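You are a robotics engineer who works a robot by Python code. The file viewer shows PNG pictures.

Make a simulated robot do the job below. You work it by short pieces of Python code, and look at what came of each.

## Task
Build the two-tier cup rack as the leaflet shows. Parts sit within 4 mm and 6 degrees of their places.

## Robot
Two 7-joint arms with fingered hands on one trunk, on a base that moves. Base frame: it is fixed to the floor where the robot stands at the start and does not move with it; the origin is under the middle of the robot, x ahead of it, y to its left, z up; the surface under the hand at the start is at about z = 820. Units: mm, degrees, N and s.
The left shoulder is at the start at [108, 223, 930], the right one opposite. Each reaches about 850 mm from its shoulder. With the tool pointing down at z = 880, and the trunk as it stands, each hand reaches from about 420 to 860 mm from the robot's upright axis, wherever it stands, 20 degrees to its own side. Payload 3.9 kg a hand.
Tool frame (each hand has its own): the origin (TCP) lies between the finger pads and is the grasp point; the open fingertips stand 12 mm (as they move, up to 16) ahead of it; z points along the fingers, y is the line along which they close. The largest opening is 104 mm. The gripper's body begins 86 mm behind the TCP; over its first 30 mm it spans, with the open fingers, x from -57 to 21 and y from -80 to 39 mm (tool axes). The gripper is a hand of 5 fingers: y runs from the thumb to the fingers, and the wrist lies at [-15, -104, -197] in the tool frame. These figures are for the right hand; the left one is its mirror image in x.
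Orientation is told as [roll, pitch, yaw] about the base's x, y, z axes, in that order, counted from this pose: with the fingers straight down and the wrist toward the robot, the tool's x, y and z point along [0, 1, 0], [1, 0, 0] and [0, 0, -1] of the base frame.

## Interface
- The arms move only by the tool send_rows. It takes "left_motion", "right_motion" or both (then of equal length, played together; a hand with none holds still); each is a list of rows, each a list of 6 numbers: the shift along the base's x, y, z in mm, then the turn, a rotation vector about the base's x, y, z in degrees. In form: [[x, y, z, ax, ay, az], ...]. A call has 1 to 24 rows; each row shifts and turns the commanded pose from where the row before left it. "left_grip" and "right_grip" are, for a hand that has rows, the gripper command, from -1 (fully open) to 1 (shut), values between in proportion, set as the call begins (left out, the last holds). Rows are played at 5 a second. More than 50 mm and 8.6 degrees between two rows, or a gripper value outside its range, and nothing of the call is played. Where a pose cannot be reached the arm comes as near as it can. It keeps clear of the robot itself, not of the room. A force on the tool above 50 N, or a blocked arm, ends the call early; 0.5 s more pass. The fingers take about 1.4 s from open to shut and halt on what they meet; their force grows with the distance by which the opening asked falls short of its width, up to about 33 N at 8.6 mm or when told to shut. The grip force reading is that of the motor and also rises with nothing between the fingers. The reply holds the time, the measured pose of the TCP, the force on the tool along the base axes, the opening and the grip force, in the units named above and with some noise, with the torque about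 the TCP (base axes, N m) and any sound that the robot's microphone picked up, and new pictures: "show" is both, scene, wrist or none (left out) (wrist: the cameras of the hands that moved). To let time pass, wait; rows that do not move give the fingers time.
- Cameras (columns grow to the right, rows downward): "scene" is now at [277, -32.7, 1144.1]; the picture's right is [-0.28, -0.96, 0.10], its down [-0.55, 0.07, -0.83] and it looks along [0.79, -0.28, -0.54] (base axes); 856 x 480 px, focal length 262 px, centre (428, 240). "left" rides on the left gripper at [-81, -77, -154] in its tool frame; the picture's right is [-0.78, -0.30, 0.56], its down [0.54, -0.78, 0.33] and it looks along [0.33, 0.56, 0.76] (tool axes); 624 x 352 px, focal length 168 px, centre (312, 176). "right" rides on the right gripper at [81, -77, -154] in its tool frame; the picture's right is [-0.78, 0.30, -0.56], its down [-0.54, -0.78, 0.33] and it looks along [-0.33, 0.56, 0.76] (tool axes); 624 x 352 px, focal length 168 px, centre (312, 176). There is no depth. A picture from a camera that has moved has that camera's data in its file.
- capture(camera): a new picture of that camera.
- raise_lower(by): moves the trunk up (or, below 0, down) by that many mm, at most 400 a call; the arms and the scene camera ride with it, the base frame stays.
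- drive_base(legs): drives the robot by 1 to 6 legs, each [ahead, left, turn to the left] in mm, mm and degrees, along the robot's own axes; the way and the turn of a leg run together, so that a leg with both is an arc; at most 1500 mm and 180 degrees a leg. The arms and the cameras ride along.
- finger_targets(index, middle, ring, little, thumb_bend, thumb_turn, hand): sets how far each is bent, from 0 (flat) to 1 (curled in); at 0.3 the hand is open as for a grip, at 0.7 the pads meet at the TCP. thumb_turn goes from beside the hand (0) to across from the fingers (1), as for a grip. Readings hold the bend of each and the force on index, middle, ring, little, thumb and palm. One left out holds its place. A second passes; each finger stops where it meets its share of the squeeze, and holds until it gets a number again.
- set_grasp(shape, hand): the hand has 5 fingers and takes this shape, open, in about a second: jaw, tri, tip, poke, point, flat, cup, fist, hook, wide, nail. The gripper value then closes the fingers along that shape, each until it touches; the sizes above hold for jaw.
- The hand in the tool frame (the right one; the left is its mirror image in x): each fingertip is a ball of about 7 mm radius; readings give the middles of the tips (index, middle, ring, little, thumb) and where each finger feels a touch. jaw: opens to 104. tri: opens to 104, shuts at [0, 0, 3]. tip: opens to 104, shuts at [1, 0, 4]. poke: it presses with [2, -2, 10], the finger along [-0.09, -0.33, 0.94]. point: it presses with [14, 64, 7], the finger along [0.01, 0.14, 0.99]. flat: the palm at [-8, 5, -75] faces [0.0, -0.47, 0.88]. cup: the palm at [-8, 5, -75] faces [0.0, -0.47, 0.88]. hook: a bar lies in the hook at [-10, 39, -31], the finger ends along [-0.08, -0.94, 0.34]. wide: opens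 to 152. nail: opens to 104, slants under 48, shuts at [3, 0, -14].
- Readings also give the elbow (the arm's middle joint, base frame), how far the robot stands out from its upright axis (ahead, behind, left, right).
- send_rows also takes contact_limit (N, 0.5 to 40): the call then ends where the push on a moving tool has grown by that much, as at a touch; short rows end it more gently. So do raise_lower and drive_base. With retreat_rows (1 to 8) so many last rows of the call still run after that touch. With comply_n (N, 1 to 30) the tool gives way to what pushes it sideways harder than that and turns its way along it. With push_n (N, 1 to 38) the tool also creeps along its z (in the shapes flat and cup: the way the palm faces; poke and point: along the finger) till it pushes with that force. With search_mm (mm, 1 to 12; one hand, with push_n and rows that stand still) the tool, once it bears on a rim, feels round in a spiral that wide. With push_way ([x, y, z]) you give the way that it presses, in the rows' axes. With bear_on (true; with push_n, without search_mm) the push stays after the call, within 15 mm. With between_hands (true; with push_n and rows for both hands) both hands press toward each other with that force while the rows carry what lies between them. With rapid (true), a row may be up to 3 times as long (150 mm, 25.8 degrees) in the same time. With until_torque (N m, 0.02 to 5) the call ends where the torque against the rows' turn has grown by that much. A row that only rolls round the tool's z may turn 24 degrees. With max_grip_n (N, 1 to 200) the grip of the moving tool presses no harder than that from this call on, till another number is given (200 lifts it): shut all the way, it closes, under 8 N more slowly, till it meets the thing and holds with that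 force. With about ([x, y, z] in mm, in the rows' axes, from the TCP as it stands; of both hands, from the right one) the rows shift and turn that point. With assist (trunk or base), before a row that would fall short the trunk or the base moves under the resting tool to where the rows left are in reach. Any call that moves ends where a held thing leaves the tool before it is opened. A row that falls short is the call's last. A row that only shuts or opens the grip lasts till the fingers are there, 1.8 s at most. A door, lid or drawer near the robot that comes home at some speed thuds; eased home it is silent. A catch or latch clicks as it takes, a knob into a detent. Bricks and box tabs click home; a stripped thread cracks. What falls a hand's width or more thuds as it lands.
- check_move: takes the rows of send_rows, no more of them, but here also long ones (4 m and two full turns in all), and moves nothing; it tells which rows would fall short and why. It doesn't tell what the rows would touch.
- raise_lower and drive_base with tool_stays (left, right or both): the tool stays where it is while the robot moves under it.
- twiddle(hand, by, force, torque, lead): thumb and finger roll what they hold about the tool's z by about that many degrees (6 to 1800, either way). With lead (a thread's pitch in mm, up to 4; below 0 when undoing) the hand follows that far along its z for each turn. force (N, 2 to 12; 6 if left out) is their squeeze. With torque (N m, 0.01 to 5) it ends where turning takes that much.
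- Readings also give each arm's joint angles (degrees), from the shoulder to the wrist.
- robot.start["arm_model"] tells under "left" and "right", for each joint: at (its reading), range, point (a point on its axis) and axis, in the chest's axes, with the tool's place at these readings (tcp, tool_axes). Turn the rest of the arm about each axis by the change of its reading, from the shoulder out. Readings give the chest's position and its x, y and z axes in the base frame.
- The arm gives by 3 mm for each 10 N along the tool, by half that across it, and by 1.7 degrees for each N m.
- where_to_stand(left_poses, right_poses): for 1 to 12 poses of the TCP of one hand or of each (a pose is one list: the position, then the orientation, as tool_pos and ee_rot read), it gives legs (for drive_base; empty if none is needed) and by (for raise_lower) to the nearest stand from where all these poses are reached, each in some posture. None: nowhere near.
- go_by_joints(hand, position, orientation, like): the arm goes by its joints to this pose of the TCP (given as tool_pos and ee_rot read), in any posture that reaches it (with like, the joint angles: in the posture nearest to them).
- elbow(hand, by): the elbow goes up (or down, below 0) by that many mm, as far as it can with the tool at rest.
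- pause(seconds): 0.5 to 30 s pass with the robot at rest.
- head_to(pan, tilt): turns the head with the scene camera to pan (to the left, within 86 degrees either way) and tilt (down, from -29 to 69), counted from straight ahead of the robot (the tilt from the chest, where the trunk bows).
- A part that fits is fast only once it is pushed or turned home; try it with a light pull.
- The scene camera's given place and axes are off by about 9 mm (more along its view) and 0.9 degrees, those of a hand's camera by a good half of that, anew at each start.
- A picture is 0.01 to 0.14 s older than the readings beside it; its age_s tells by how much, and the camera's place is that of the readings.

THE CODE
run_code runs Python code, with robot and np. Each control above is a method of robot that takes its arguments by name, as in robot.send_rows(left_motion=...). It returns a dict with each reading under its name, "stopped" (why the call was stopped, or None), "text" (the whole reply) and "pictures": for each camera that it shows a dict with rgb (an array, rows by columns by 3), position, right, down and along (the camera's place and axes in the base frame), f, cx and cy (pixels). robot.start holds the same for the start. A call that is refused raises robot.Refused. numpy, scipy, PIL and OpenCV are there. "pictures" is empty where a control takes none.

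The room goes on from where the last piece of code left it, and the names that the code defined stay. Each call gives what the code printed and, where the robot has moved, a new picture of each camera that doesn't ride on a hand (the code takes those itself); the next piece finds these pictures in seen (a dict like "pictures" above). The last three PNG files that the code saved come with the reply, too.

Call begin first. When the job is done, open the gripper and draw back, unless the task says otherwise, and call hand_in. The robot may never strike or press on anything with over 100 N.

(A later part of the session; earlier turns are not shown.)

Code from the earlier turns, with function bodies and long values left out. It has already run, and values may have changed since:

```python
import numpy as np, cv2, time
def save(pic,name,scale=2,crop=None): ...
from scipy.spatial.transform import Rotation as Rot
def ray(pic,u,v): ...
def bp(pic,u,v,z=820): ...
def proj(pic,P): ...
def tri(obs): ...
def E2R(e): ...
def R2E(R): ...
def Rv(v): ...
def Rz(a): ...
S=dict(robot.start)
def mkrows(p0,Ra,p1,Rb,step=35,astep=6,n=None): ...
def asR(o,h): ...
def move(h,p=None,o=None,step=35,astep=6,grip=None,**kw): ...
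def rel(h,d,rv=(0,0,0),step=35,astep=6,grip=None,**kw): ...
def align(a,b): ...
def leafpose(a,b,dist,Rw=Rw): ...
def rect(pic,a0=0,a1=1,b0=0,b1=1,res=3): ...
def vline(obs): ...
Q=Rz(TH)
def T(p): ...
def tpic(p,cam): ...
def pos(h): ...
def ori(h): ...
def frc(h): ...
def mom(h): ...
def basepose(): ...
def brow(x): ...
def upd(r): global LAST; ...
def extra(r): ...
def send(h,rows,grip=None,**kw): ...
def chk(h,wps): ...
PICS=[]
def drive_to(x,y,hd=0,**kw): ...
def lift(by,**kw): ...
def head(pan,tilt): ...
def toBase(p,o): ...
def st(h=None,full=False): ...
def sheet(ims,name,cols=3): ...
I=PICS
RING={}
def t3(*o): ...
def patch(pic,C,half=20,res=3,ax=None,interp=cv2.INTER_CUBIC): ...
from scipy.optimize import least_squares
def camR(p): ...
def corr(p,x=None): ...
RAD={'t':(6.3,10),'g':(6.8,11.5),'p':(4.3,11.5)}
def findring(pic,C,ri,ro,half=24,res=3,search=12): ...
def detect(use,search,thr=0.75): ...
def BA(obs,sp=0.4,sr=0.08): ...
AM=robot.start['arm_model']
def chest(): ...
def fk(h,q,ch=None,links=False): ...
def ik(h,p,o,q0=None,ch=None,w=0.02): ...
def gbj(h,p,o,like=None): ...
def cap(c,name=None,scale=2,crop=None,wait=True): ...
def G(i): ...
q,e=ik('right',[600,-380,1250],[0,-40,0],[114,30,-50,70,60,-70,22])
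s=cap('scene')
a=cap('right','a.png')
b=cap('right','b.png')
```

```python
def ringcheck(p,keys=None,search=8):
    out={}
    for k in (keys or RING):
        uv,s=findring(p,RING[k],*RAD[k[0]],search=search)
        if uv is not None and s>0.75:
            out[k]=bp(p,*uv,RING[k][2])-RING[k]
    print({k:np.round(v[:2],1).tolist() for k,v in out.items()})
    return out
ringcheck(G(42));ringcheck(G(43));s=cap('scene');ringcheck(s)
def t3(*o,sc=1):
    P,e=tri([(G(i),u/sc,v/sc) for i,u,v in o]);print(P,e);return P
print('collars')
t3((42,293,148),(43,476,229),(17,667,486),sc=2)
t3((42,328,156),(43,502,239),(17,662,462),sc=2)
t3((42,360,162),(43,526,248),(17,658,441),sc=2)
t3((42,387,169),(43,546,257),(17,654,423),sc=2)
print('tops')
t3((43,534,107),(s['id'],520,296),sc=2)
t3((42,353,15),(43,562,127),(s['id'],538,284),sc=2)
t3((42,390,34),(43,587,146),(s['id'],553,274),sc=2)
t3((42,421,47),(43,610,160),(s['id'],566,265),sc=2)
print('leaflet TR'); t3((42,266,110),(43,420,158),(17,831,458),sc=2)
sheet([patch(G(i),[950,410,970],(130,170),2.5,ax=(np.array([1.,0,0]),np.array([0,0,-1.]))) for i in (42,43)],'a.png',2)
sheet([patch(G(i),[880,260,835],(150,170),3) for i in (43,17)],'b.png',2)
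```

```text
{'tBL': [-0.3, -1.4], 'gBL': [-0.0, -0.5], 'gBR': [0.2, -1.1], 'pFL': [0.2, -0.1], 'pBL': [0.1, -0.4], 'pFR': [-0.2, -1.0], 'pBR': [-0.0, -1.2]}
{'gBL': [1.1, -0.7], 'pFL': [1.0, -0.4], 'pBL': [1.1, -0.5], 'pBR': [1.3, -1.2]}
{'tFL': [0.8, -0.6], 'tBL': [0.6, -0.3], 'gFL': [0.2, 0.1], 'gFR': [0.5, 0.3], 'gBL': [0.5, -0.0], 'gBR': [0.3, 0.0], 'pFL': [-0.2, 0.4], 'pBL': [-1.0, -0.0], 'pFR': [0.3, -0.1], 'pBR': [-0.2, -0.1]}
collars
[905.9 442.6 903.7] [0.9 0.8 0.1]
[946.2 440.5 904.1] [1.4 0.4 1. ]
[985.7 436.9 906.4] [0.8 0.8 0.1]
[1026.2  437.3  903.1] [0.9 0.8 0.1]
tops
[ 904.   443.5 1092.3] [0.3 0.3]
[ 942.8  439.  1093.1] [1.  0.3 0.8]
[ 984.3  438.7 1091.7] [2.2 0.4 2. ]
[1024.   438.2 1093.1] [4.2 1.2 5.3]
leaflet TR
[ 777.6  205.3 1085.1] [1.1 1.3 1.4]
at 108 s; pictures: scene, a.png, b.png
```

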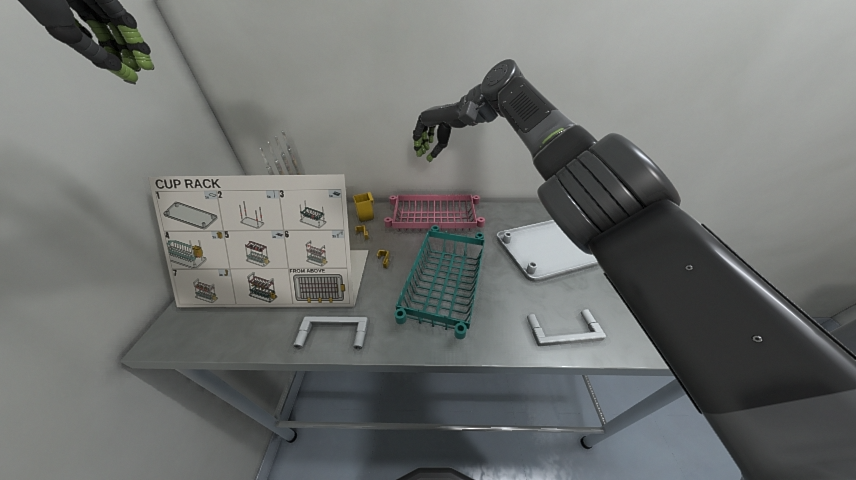

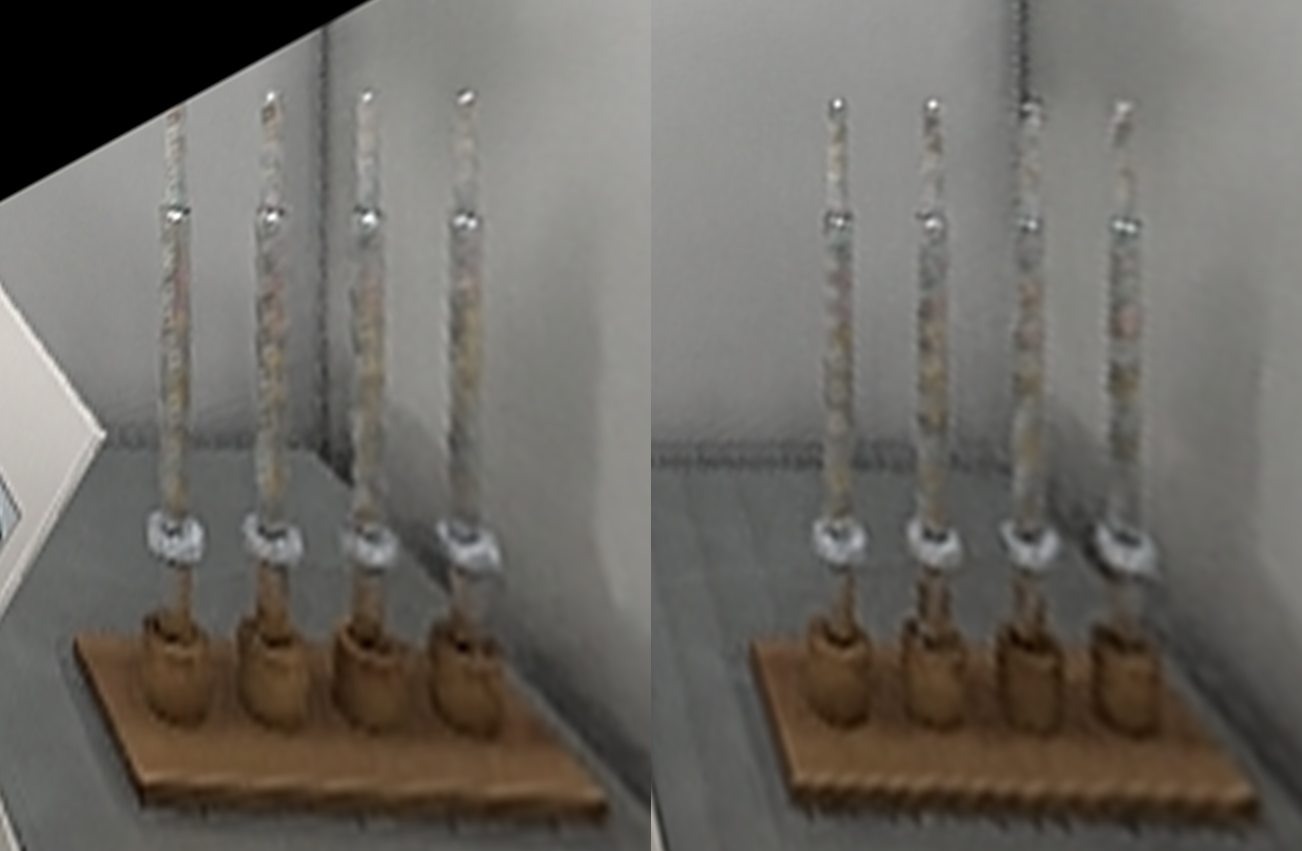

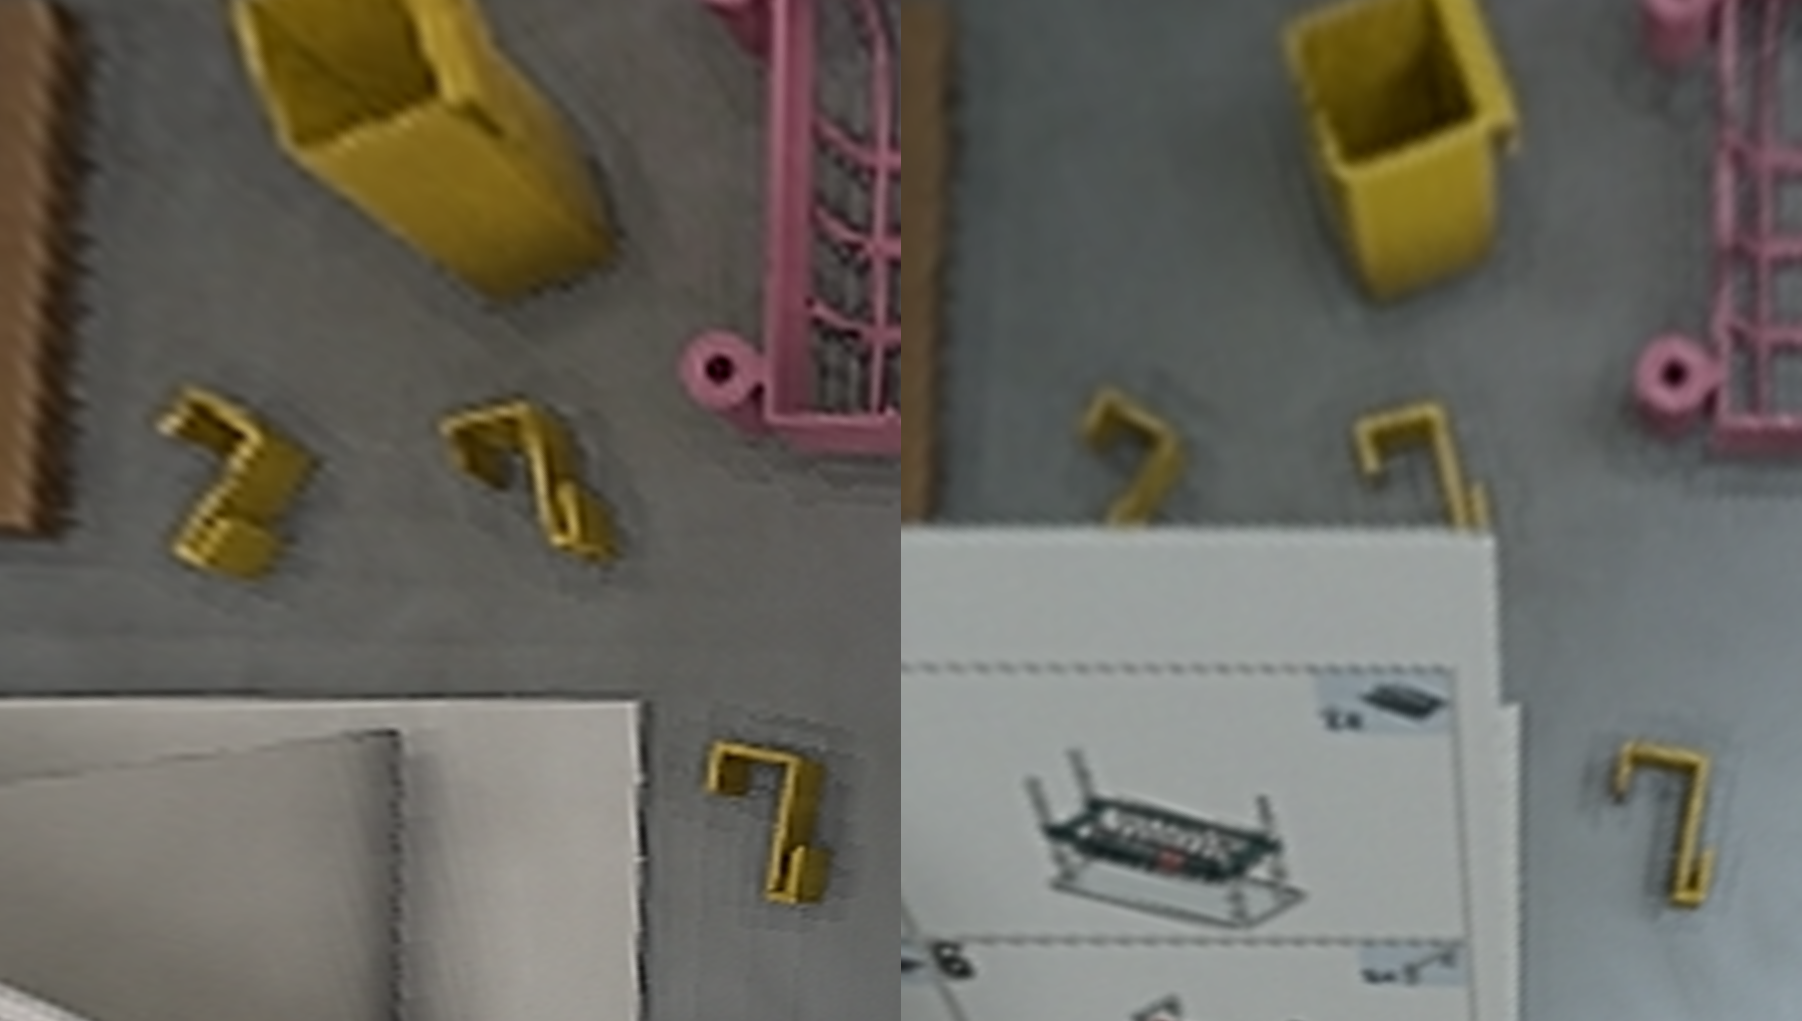

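```python
move('right',[760,-150,1200],[0,-20,30]); move('right',[620,-300,1250],[0,-20,0])
def grid(im,C,half,res,stepmm=50,ax=None):
    im=im.copy();hx,hy=(half,half) if np.isscalar(half) else half
    e1,e2=(np.array([0,-1.,0]),np.array([-1.,0,0])) if ax is None else ax
    c1=np.dot(C,e1);c2=np.dot(C,e2)
    s1=np.sign(e1[np.abs(e1).argmax()]);s2=np.sign(e2[np.abs(e2).argmax()])
    for a in np.arange(np.ceil((c1-hx)/stepmm)*stepmm,c1+hx,stepmm):
        u=int(round((a-c1+hx)*res));im[::4,u]=(255,0,0);cv2.putText(im,'%d'%(a*s1),(u+2,12),0,0.4,(255,255,0),1)
    for b in np.arange(np.ceil((c2-hy)/stepmm)*stepmm,c2+hy,stepmm):
        v=int(round((b-c2+hy)*res));im[v,::4]=(255,0,0);cv2.putText(im,'%d'%(b*s2),(2,v-2),0,0.4,(255,255,0),1)
    return im
def gp(p,C,half,res,stepmm=50,ax=None,gain=1): return grid(np.clip(patch(p,C,half,res,ax).astype(np.float32)*gain,0,255).astype(np.uint8),C,half,res,stepmm,ax)
axb=(T([0,-1,0]),T([-1,0,0]))
sheet([gp(G(i),[100,0,z],400,0.8,100,axb,2) for z in(130,) for i in(0,10)],'a.png',2)
sheet([gp(G(i),[900,250,820],(450,250),1.5,50) for i in(43,)],'b.png',1)
```

```text
at 112 s; pictures: scene, a.png, b.png
```

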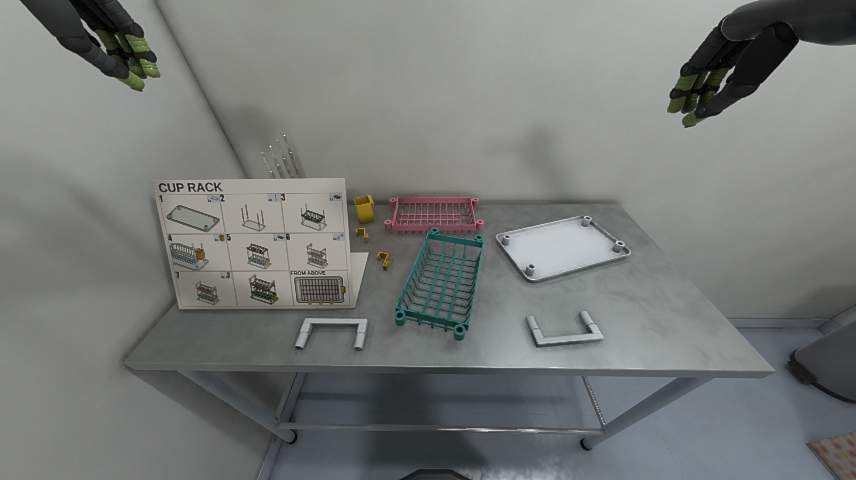

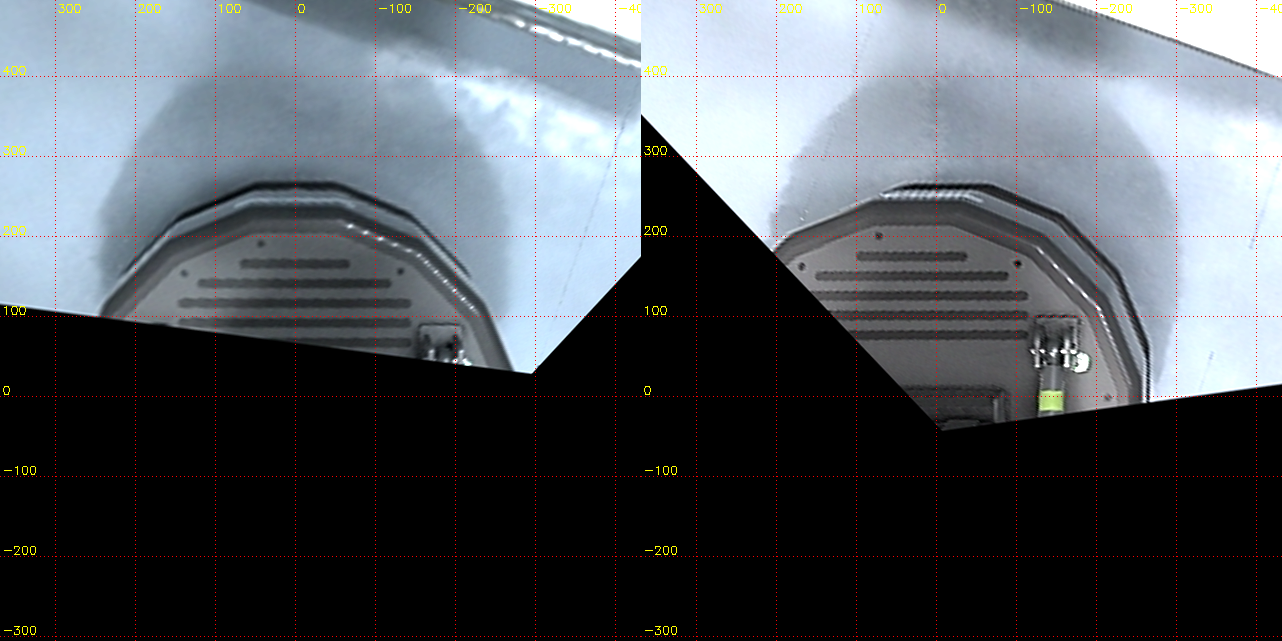

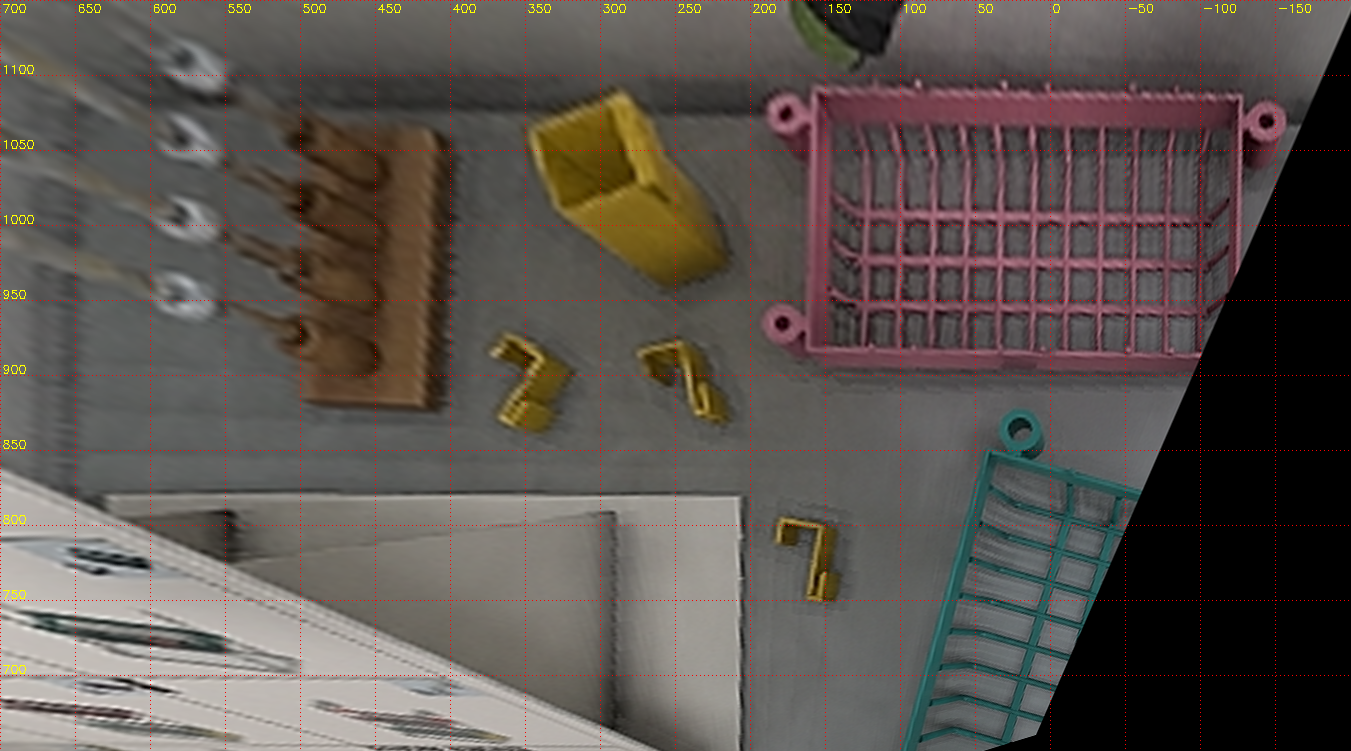

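```python
move('left',[600,150,1250],[0,-10,-30])
move('left',[560,20,1180],[0,0,-80])
st('left')
head(0,20)
ims=[];ims2=[]
def shape(h,s,g=None):
    r=upd(robot.set_grasp(shape=s,hand=h));extra(r)
    if g is not None: grip(h,g)
def grip(h,g,n=1,**kw):
    return send(h,[[0]*6]*n,g,**kw)
for sh,g in [('jaw',0.8),('tri',0.8),('tip',0.8),('nail',0.8),('jaw',0.3),('tri',0.3),('tip',0.3),('nail',0.3)]:
    shape('left',sh,g);s=cap('scene');print(sh,g,S['left_grip_width'],S['left_fingertips'],S['left_bend'])
    R_=ori('left')
    ims.append(gp(s,pos('left')-R_[:,2]*50,(90,80),2.2,1000,(R_[:,1],R_[:,2]),1.5))
sheet(ims,'a.png',4)
```

```text
left pos [ 561.2   20.3 1180.8] rot [ -0.2   0.1 -80.1] F [-0.6  0.6 -0.1] M [0.02, -0.02, 0.02] w 10.1 gf 0.1 ff [0.0, 0.0, 0.0, 0.0, 0.0, 0.1] J [ 94.  21. -50.  96.  98. -93.  -2.] elb [ 491.  348. 1186.]
jaw 0.8 12.0 [[-5.9, 11.9, 4.2], [10.8, 12.3, 4.2], [27.9, 12.9, 0.0], [43.6, 14.2, -12.4], [-1.4, -13.2, 2.8]] [0.67, 0.66, 0.66, 0.66, 0.65, 1.0]
tri 0.8 10.4 [[-9.3, 11.6, 3.7], [8.6, 12.0, 4.4], [24.5, -7.7, -54.9], [37.1, -9.6, -62.2], [-0.1, -12.6, 1.7]] [0.65, 0.66, 0.95, 0.96, 0.66, 1.0]
tip 0.8 8.1 [[-1.5, 12.0, 4.2], [8.3, -4.2, -47.7], [24.5, -7.7, -54.9], [37.1, -9.6, -62.2], [0.3, -12.5, 2.7]] [0.65, 0.93, 0.95, 0.96, 0.66, 1.0]
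nail 0.8 9.6 [[-4.0, 11.6, -14.4], [8.3, -4.2, -47.7], [24.5, -7.7, -54.9], [36.4, -7.6, -62.4], [-2.7, -12.9, -14.8]] [0.74, 0.93, 0.95, 0.96, 0.5, 1.0]
jaw 0.3 36.9 [[-5.9, 25.1, 4.1], [11.2, 24.4, 4.6], [27.0, 25.9, 0.4], [42.5, 28.0, -11.7], [0.1, -25.6, 3.8]] [0.56, 0.56, 0.56, 0.56, 0.56, 1.0]
tri 0.3 35.3 [[-8.2, 25.1, 3.7], [9.0, 25.1, 3.8], [24.9, -6.8, -55.1], [36.3, -8.3, -61.6], [-0.3, -25.8, 2.5]] [0.56, 0.56, 0.95, 0.96, 0.58, 1.0]
tip 0.3 35.4 [[0.2, 24.9, 3.2], [8.8, -3.4, -47.4], [24.9, -6.8, -55.1], [37.2, -7.7, -61.1], [0.1, -25.8, 3.2]] [0.55, 0.93, 0.95, 0.96, 0.57, 1.0]
nail 0.3 36.4 [[-2.5, 24.9, -14.6], [8.8, -3.9, -47.3], [24.1, -6.9, -54.7], [35.5, -8.4, -61.7], [-2.0, -25.7, -14.6]] [0.67, 0.93, 0.95, 0.96, 0.46, 1.0]
at 145 s; pictures: scene, a.png
```

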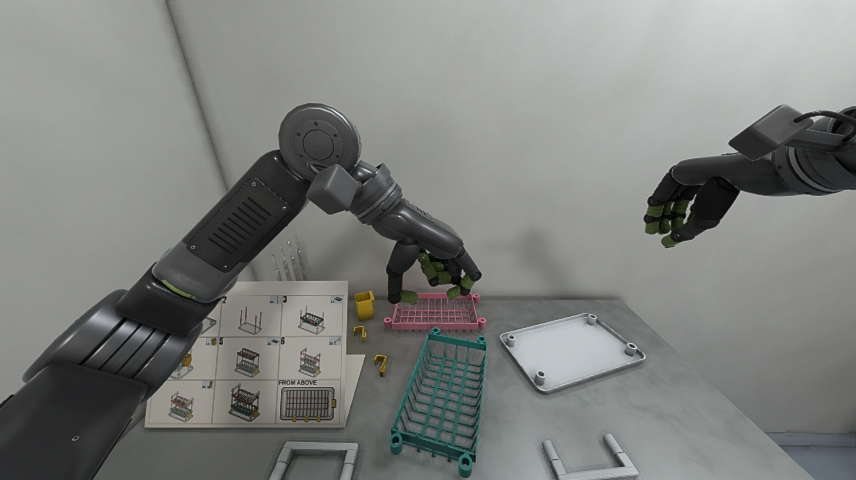

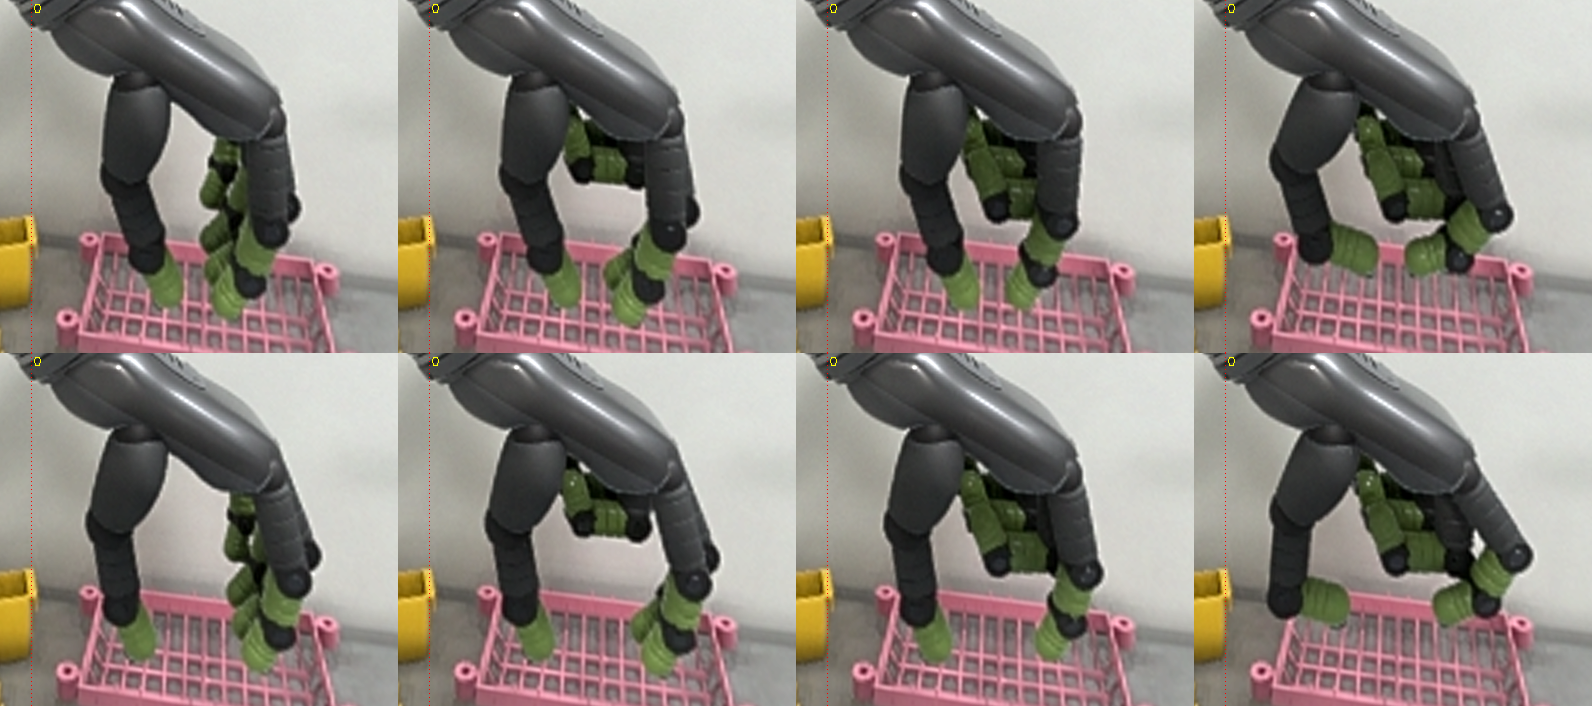

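```python
shape('left','tri',0.45)
def chest_at(bx,by,hd,cx=-11,cz=1158,pitch=3.1):
    R=Rz(hd);return np.array([bx,by,0])+R@np.array([cx,0,cz]),R@Rv([0,pitch,0])
def ikm(h,p,o,ch,seeds=None):
    best=None
    for q0 in (seeds or [[104,27,-43,42,48,-78,4],[110,20,-60,60,60,-100,100],[110,60,-60,60,80,-100,60]]):
        q,e=ik(h,p,o,q0,ch)
        if best is None or e<best[1]-0.5: best=(q,e)
    return best
for tr in [(-11,1158,3.1),(30,1050,12)]:
  for bx,by,hd in[(210,150,0),(210,150,-30),(210,200,-45),(210,200,-60)]:
    ch=chest_at(bx,by,hd,*tr)
    for p in([905,442,1035],[1025,438,1035],[1025,438,1100],[905,442,1200]):
        q,e=ikm('left',p,[0,0,55],ch);L=fk('left',q,ch,True)[2]
        print(tr[1],(bx,by,hd),p,q.round(0),round(e,1),'elb',L[3].round(0))
```

```text
1158 (210, 150, 0) [905, 442, 1035] [ 88.  16. -54.  43.  24. -97.  67.] 0.0 elb [ 556.  448. 1142.]
1158 (210, 150, 0) [1025, 438, 1035] [ 95.   2. -45.   7.  13. -64.  63.] 56.9 elb [ 563.  372. 1182.]
1158 (210, 150, 0) [1025, 438, 1100] [100.   2. -46.   7.  14. -67.  60.] 62.3 elb [ 560.  371. 1212.]
1158 (210, 150, 0) [905, 442, 1200] [113.   2. -59.   7.  30. -91.  52.] 7.6 elb [ 540.  370. 1279.]
1158 (210, 150, -30) [905, 442, 1035] [  70.   69.  -44.   84.   39. -111.   79.] 0.0 elb [ 605.  528. 1117.]
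1158 (210, 150, -30) [1025, 438, 1035] [ 89.  46. -51.  35.  24. -91.  62.] 0.0 elb [ 664.  407. 1152.]
1158 (210, 150, -30) [1025, 438, 1100] [101.  41. -56.  24.  23. -91.  56.] 0.0 elb [ 666.  382. 1203.]
1158 (210, 150, -30) [905, 442, 1200] [ 128.   62.  -97.   68.   55. -113.   73.] 0.0 elb [ 607.  504. 1251.]
1158 (210, 200, -45) [905, 442, 1035] [  84.   93.  -68.   96.   54. -108.   92.] 0.0 elb [ 621.  570. 1162.]
1158 (210, 200, -45) [1025, 438, 1035] [  77.   71.  -46.   58.   32. -101.   71.] 0.0 elb [ 688.  470. 1134.]
1158 (210, 200, -45) [1025, 438, 1100] [  88.   67.  -46.   52.   24. -106.   62.] 0.0 elb [ 698.  447. 1158.]
1158 (210, 200, -45) [905, 442, 1200] [ 168.   69. -145.   72.   66. -113.   78.] 21.1 elb [ 635.  519. 1275.]
1158 (210, 200, -60) [905, 442, 1035] [ 106.  117.  -82.  102.   48. -112.   85.] 0.0 elb [ 616.  550. 1128.]
1158 (210, 200, -60) [1025, 438, 1035] [ 91.  99. -74.  68.  47. -97.  76.] 0.0 elb [ 684.  481. 1162.]
1158 (210, 200, -60) [1025, 438, 1100] [  94.   94.  -60.   63.   37. -106.   66.] 0.0 elb [ 698.  459. 1165.]
1158 (210, 200, -60) [905, 442, 1200] [  54.  120.  -30.   87.   68. -113.   79.] 0.0 elb [ 615.  528. 1264.]
1050 (210, 150, 0) [905, 442, 1035] [ 106.   18.  -50.   50.   24. -110.   62.] 0.0 elb [ 591.  460. 1076.]
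1050 (210, 150, 0) [1025, 438, 1035] [115.   2. -52.   7.  21. -75.  57.] 44.1 elb [ 593.  369. 1127.]
1050 (210, 150, 0) [1025, 438, 1100] [119.   2. -44.   7.  14. -77.  55.] 56.3 elb [ 584.  369. 1155.]
1050 (210, 150, 0) [905, 442, 1200] [132.   2. -52.   7.  22. -98.  47.] 17.9 elb [ 552.  369. 1220.]
1050 (210, 150, -30) [905, 442, 1035] [ 138.   73. -102.   84.   58. -113.   80.] 0.1 elb [ 614.  532. 1105.]
1050 (210, 150, -30) [1025, 438, 1035] [ 109.   49.  -50.   40.   20. -103.   54.] 0.0 elb [ 692.  403. 1084.]
1050 (210, 150, -30) [1025, 438, 1100] [126.  38. -61.  16.  20. -96.  47.] 0.0 elb [ 683.  356. 1160.]
1050 (210, 150, -30) [905, 442, 1200] [ 161.   52. -121.   55.   67. -113.   63.] 0.0 elb [ 607.  465. 1222.]
1050 (210, 200, -45) [905, 442, 1035] [  43.  105.   -9.   93.   65. -113.   85.] 0.1 elb [ 624.  553. 1120.]
1050 (210, 200, -45) [1025, 438, 1035] [ 101.   70.  -42.   57.   20. -113.   56.] 0.0 elb [ 719.  436. 1054.]
1050 (210, 200, -45) [1025, 438, 1100] [ 118.   62.  -48.   45.   11. -113.   48.] 0.0 elb [ 725.  402. 1101.]
1050 (210, 200, -45) [905, 442, 1200] [ 168.   47. -145.   29.   74. -113.   49.] 47.7 elb [ 657.  400. 1246.]
1050 (210, 200, -60) [905, 442, 1035] [  85.  121.  -49.   96.   62. -113.   78.] 0.0 elb [ 613.  526. 1100.]
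1050 (210, 200, -60) [1025, 438, 1035] [ 104.   94.  -48.   62.   28. -111.   55.] 0.0 elb [ 716.  427. 1054.]
1050 (210, 200, -60) [1025, 438, 1100] [ 168.   83. -101.   51.   17. -113.   46.] 1.0 elb [ 731.  392. 1094.]
1050 (210, 200, -60) [905, 442, 1200] [ 125.   52.   12.   69.  -74. -113.   -6.] 0.0 elb [ 751.  232. 1138.]
at 148 s; pictures: scene
```

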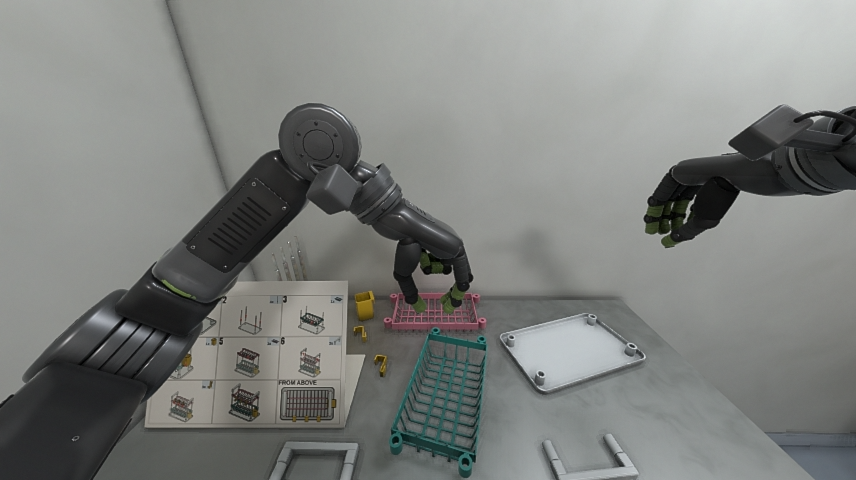

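```python
move('left',[620,100,1230],[0,-10,-20])
move('right',[600,-330,1200],[0,-20,0])
lift(90)
r=upd(robot.drive_base(legs=[[0,0,-25]]));extra(r)
drive_to(205,125,-25)
st(); print(chest())
chk('left',[([800,300,1250],[0,0,20]),([880,400,1180],[0,0,55]),([905,442,1140],[0,0,55]),([905,442,1035],[0,0,55]),([1025,438,1035],[0,0,55]),([1025,438,1120],[0,0,55])])
head(40,30)
```

```text
chest [ 128.    18.5 1251.2] [-365.0, 26.0] None
base [200.6 122.8 -24.6]
left pos [ 659.5    1.1 1320.5] rot [  0.  -10.1 -45.1] F [ 0.5 -1.  -0.7] M [-0.04, 0.01, 0.0] w 28.1 gf 0.0 ff [0.1, 0.0, 0.0, 0.0, 0.1, 0.1] J [  93.   26.  -44.  104.   64. -106.   43.] elb [ 634.  312. 1279.]
right pos [ 458.7 -379.8 1287.9] rot [  0.  -19.7 -25.4] F [-0.6  0.1  0.1] M [0.03, -0.02, -0.04] w 9.9 gf 0.1 ff [0.0, 0.0, 0.0, 0.1, 0.0, 0.0] J [ 74.  71. -30. 119.  68. -89.  37.] elb [  98. -410. 1233.]
(array([ 178.2,  134. , 1251. ]), array([[ 0.9,  0.4,  0. ],
       [-0.4,  0.9, -0. ],
       [-0. ,  0. ,  1. ]]))
left hand would fall short: row 5, 6 (row 5: the arm is stretched; short by 15.0 mm and 0.0 degrees; no clear posture reaches the last pose from here; it does with the base 100.0 mm ahead and 0.0 to the left; it does with the tool turned by [-4.0, -30.0, 0.0] degrees about the base axes; with assist the robot looks for a place from which the rows are in reach)
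at 159 s; pictures: scene
```

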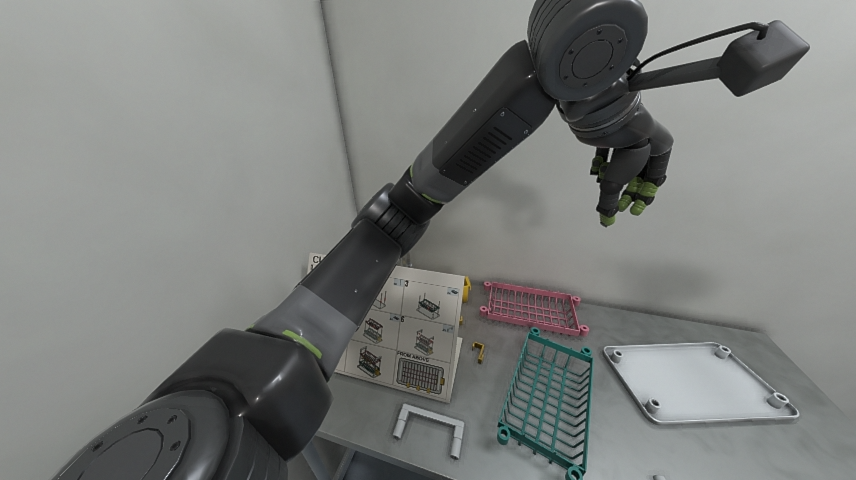

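```python
move('left',[800,300,1250],[0,0,0]); st('left'); a=cap('left')
move('left',[880,500,1170],[0,0,20]); st('left'); b=cap('left','a.png')
move('left',[900,480,1140],[0,0,55]); st('left'); c=cap('left','b.png')
print(a['id'],b['id'],c['id'])
```

```text
left pos [ 800.8  301.7 1250.7] rot [ 0.  -0.1  0.1] F [-0.2 -0.1  0.6] M [-0.03, 0.02, 0.01] w 28.1 gf 0.2 ff [0.0, 0.1, 0.0, 0.1, 0.0, 0.0] J [  91.   65.  -53.  100.   64. -105.   47.] elb [ 570.  521. 1262.]
left pos [ 880.1  503.  1167.1] rot [ 0.2  0.2 19.8] F [-0.4  0.3 -1.2] M [-0.01, -0.0, 0.01] w 28.1 gf 0.0 ff [0.1, 0.0, 0.0, 0.0, 0.1, 0.0] J [ 78.  78. -53.  80.  58. -86.  39.] elb [ 516.  577. 1250.]
left pos [ 899.   478.8 1140.9] rot [-0.2 -0.6 55. ] F [-0.3  0.1  0.2] M [-0.0, 0.01, 0.01] w 28.1 gf 0.1 ff [0.1, 0.0, 0.0, 0.0, 0.0, 0.0] J [  81.   66.  -59.   74.   41. -102.   74.] elb [ 565.  526. 1240.]
53 54 55
at 166 s; pictures: scene, a.png, b.png
```

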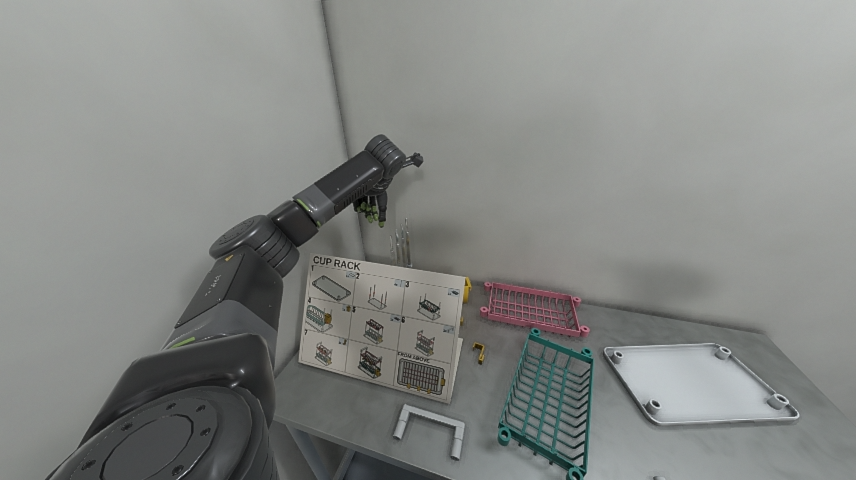

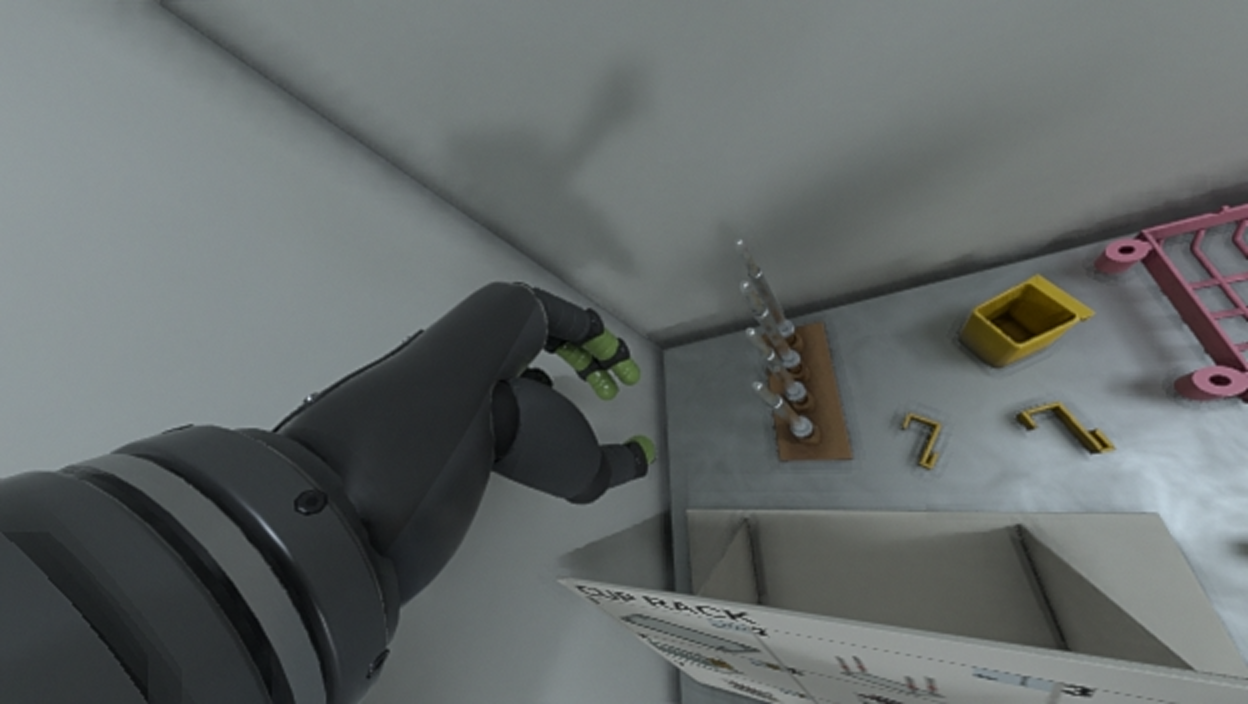

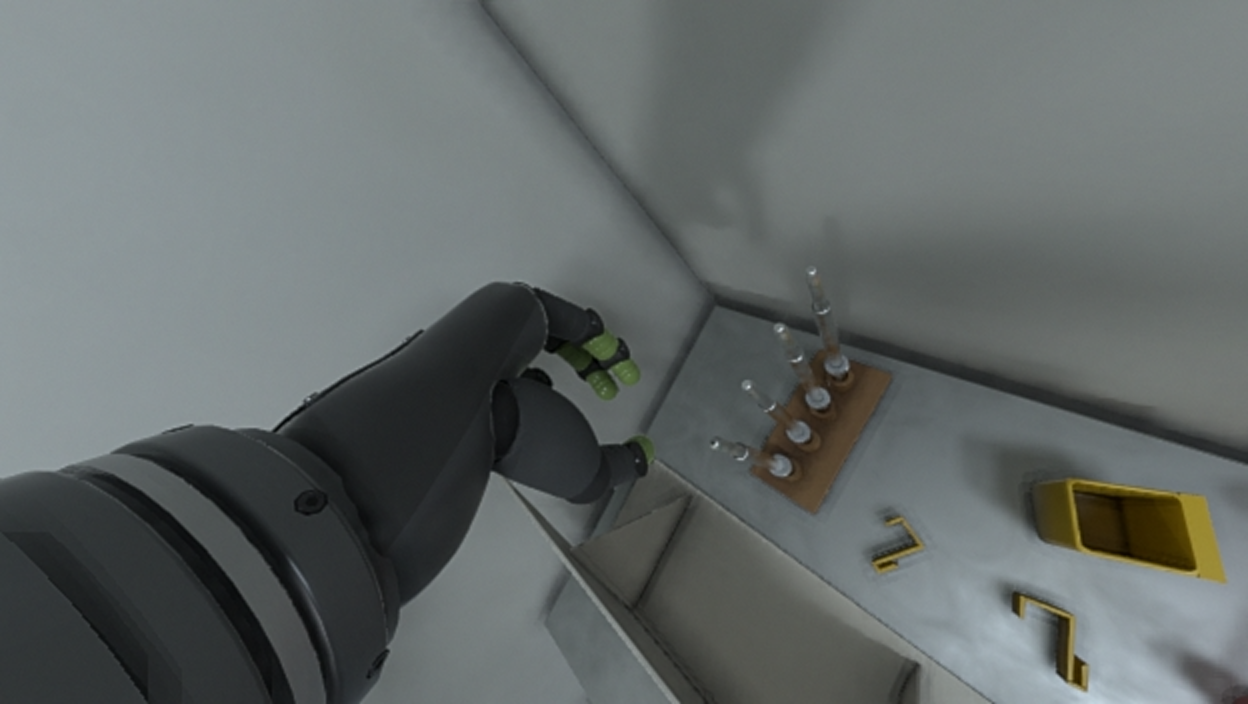

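```python
tops=[t3((43,534,108),(54,757,386),(55,714,444),sc=2),t3((43,562,128),(54,750,332),(55,747,385),(42,353,16),sc=2),t3((43,587,147),(54,745,285),(55,780,329),(42,390,35),sc=2),t3((43,610,161),(54,740,243),(55,811,271),(42,421,48),sc=2)]
cols=[t3((42,293,148),(43,476,229),(54,802,427),(55,781,465),sc=2),t3((42,328,156),(43,502,239),(54,796,392),(55,799,432),sc=2),t3((42,360,162),(43,526,248),(54,791,358),(55,818,399),sc=2),t3((42,387,169),(43,546,257),(54,787,328),(55,837,367),sc=2)]
print(vline([(G(54),165/2,4/2),(G(55),484/2,5/2),(G(43),672/2,5/2),(G(17),5/2,172/2),(G(42),378/2,20/2)]))
t3((54,664,350),(55,716,305),sc=2)
print('stand corner');t3((54,853,458),(55,815,513),sc=2)
print('leaflet base');t3((54,1157,513),(43,390,386),sc=2)
sheet([gp(G(i),[950,300,838],(110,110),4,20) for i in(54,55)],'a.png',2)
```

```text
[ 904.9  444.1 1091.3] [0.5 1.1 0.9]
[ 945.2  442.3 1091.7] [0.9 1.  0.7 0.3]
[ 985.1  439.7 1091.5] [1.1 0.7 1.3 1.3]
[1023.6  437.2 1094.6] [1.2 1.5 1.6 2.1]
[906.3 443.2 903.3] [1.  0.7 1.  1. ]
[945.7 441.4 903.5] [0.7 1.2 1.1 1.3]
[985.7 438.4 905.7] [0.6 1.3 1.2 2.3]
[1024.5  435.7  904.5] [1.2 0.8 1.7 3. ]
(array([1094.3,  659.8]), array([ 0.8, -1.4, -1.3, -1.3,  3.1]))
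[1076.8  641.2  827.7] [0.7 0.7]
stand corner
[876.2 405.2 835.4] [1.3 1.3]
leaflet base
[818.9 205.4 824.1] [0.4 0.4]
at 166 s; pictures: a.png
```

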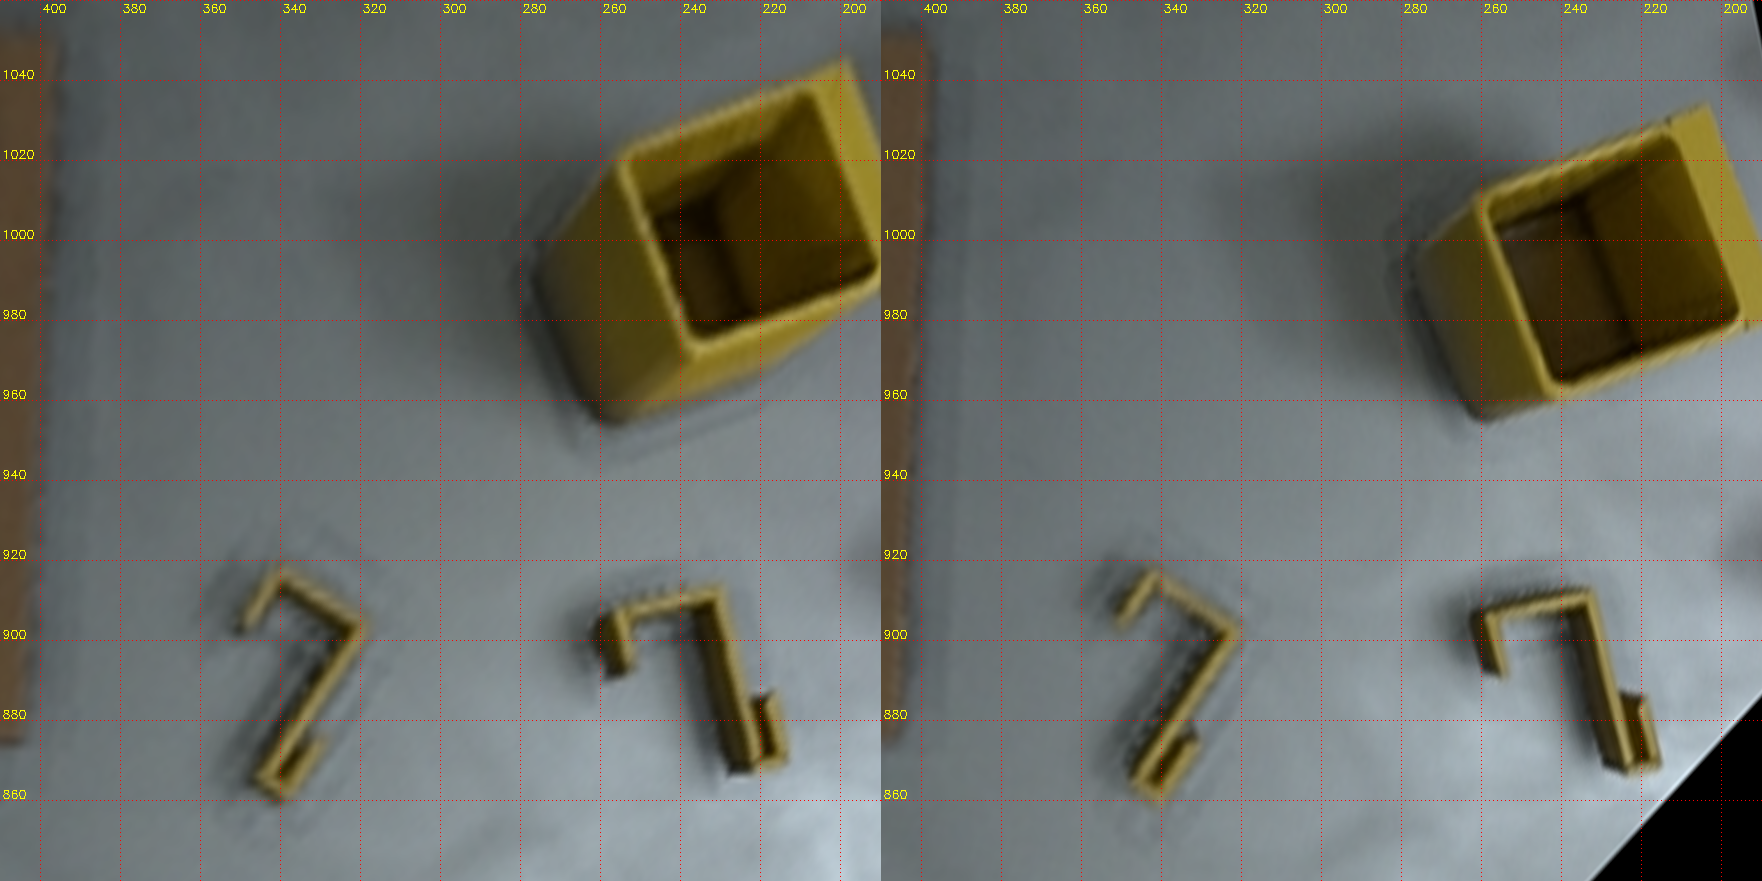

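```python
def rerr(Ra,Rb): return np.degrees(Rot.from_matrix(Rb@Ra.T).as_rotvec())
def fine(h,p,o=None,tol=0.6,atol=0.3,n=3,**kw):
    Rb=asR(o,h);p=np.asarray(p,float)
    for i in range(n):
        d=p-pos(h);a=rerr(ori(h),Rb)
        if np.linalg.norm(d)<tol and np.linalg.norm(a)<atol: break
        r=send(h,mkrows(pos(h),ori(h),p,Rb)+[[0]*6],**kw)
        if r['stopped']: return r
POSTS=[np.array(x) for x in([905.5,443.7],[945.4,441.8],[985.3,439.3],[1024.8,437.0])]
P=POSTS[0]
move('left',[*P,1125],[0,0,55]); fine('left',[*P,1125],[0,0,55]); st('left')
move('left',[*P,1037],[0,0,55],step=10,contact_limit=4); fine('left',[*P,1037],[0,0,55]); st('left',True)
a=cap('left','a.png',4,(230,120,450,300))
```

```text
left pos [ 905.3  442.4 1126.2] rot [-0.1  0.4 55. ] F [ 0.1 -0.6 -1.1] M [0.02, 0.02, -0.02] w 28.1 gf 0.1 ff [0.0, 0.1, 0.1, 0.0, 0.1, 0.0] J [  79.   62.  -59.   73.   40. -103.   77.] elb [ 577.  504. 1232.]
left pos [ 905.2  442.7 1036.8] rot [ 0.2 -0.4 55.1] F [ 0.  -0.1 -0.3] M [-0.05, -0.03, -0.03] w 28.1 gf 0.1 ff [0.1, 0.1, 0.0, 0.0, 0.0, 0.0] J [ 71.  63. -63.  74.  42. -94.  84.] elb [ 568.  513. 1204.]
   tips [[-10.0, 21.8, 4.0], [9.2, 20.6, 4.2], [24.3, -7.4, -55.1], [35.8, -7.3, -62.6], [-0.5, -21.8, 3.0]] bend [0.59, 0.59, 0.95, 0.96, 0.59, 1.0] []
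at 176 s; pictures: scene, a.png
```

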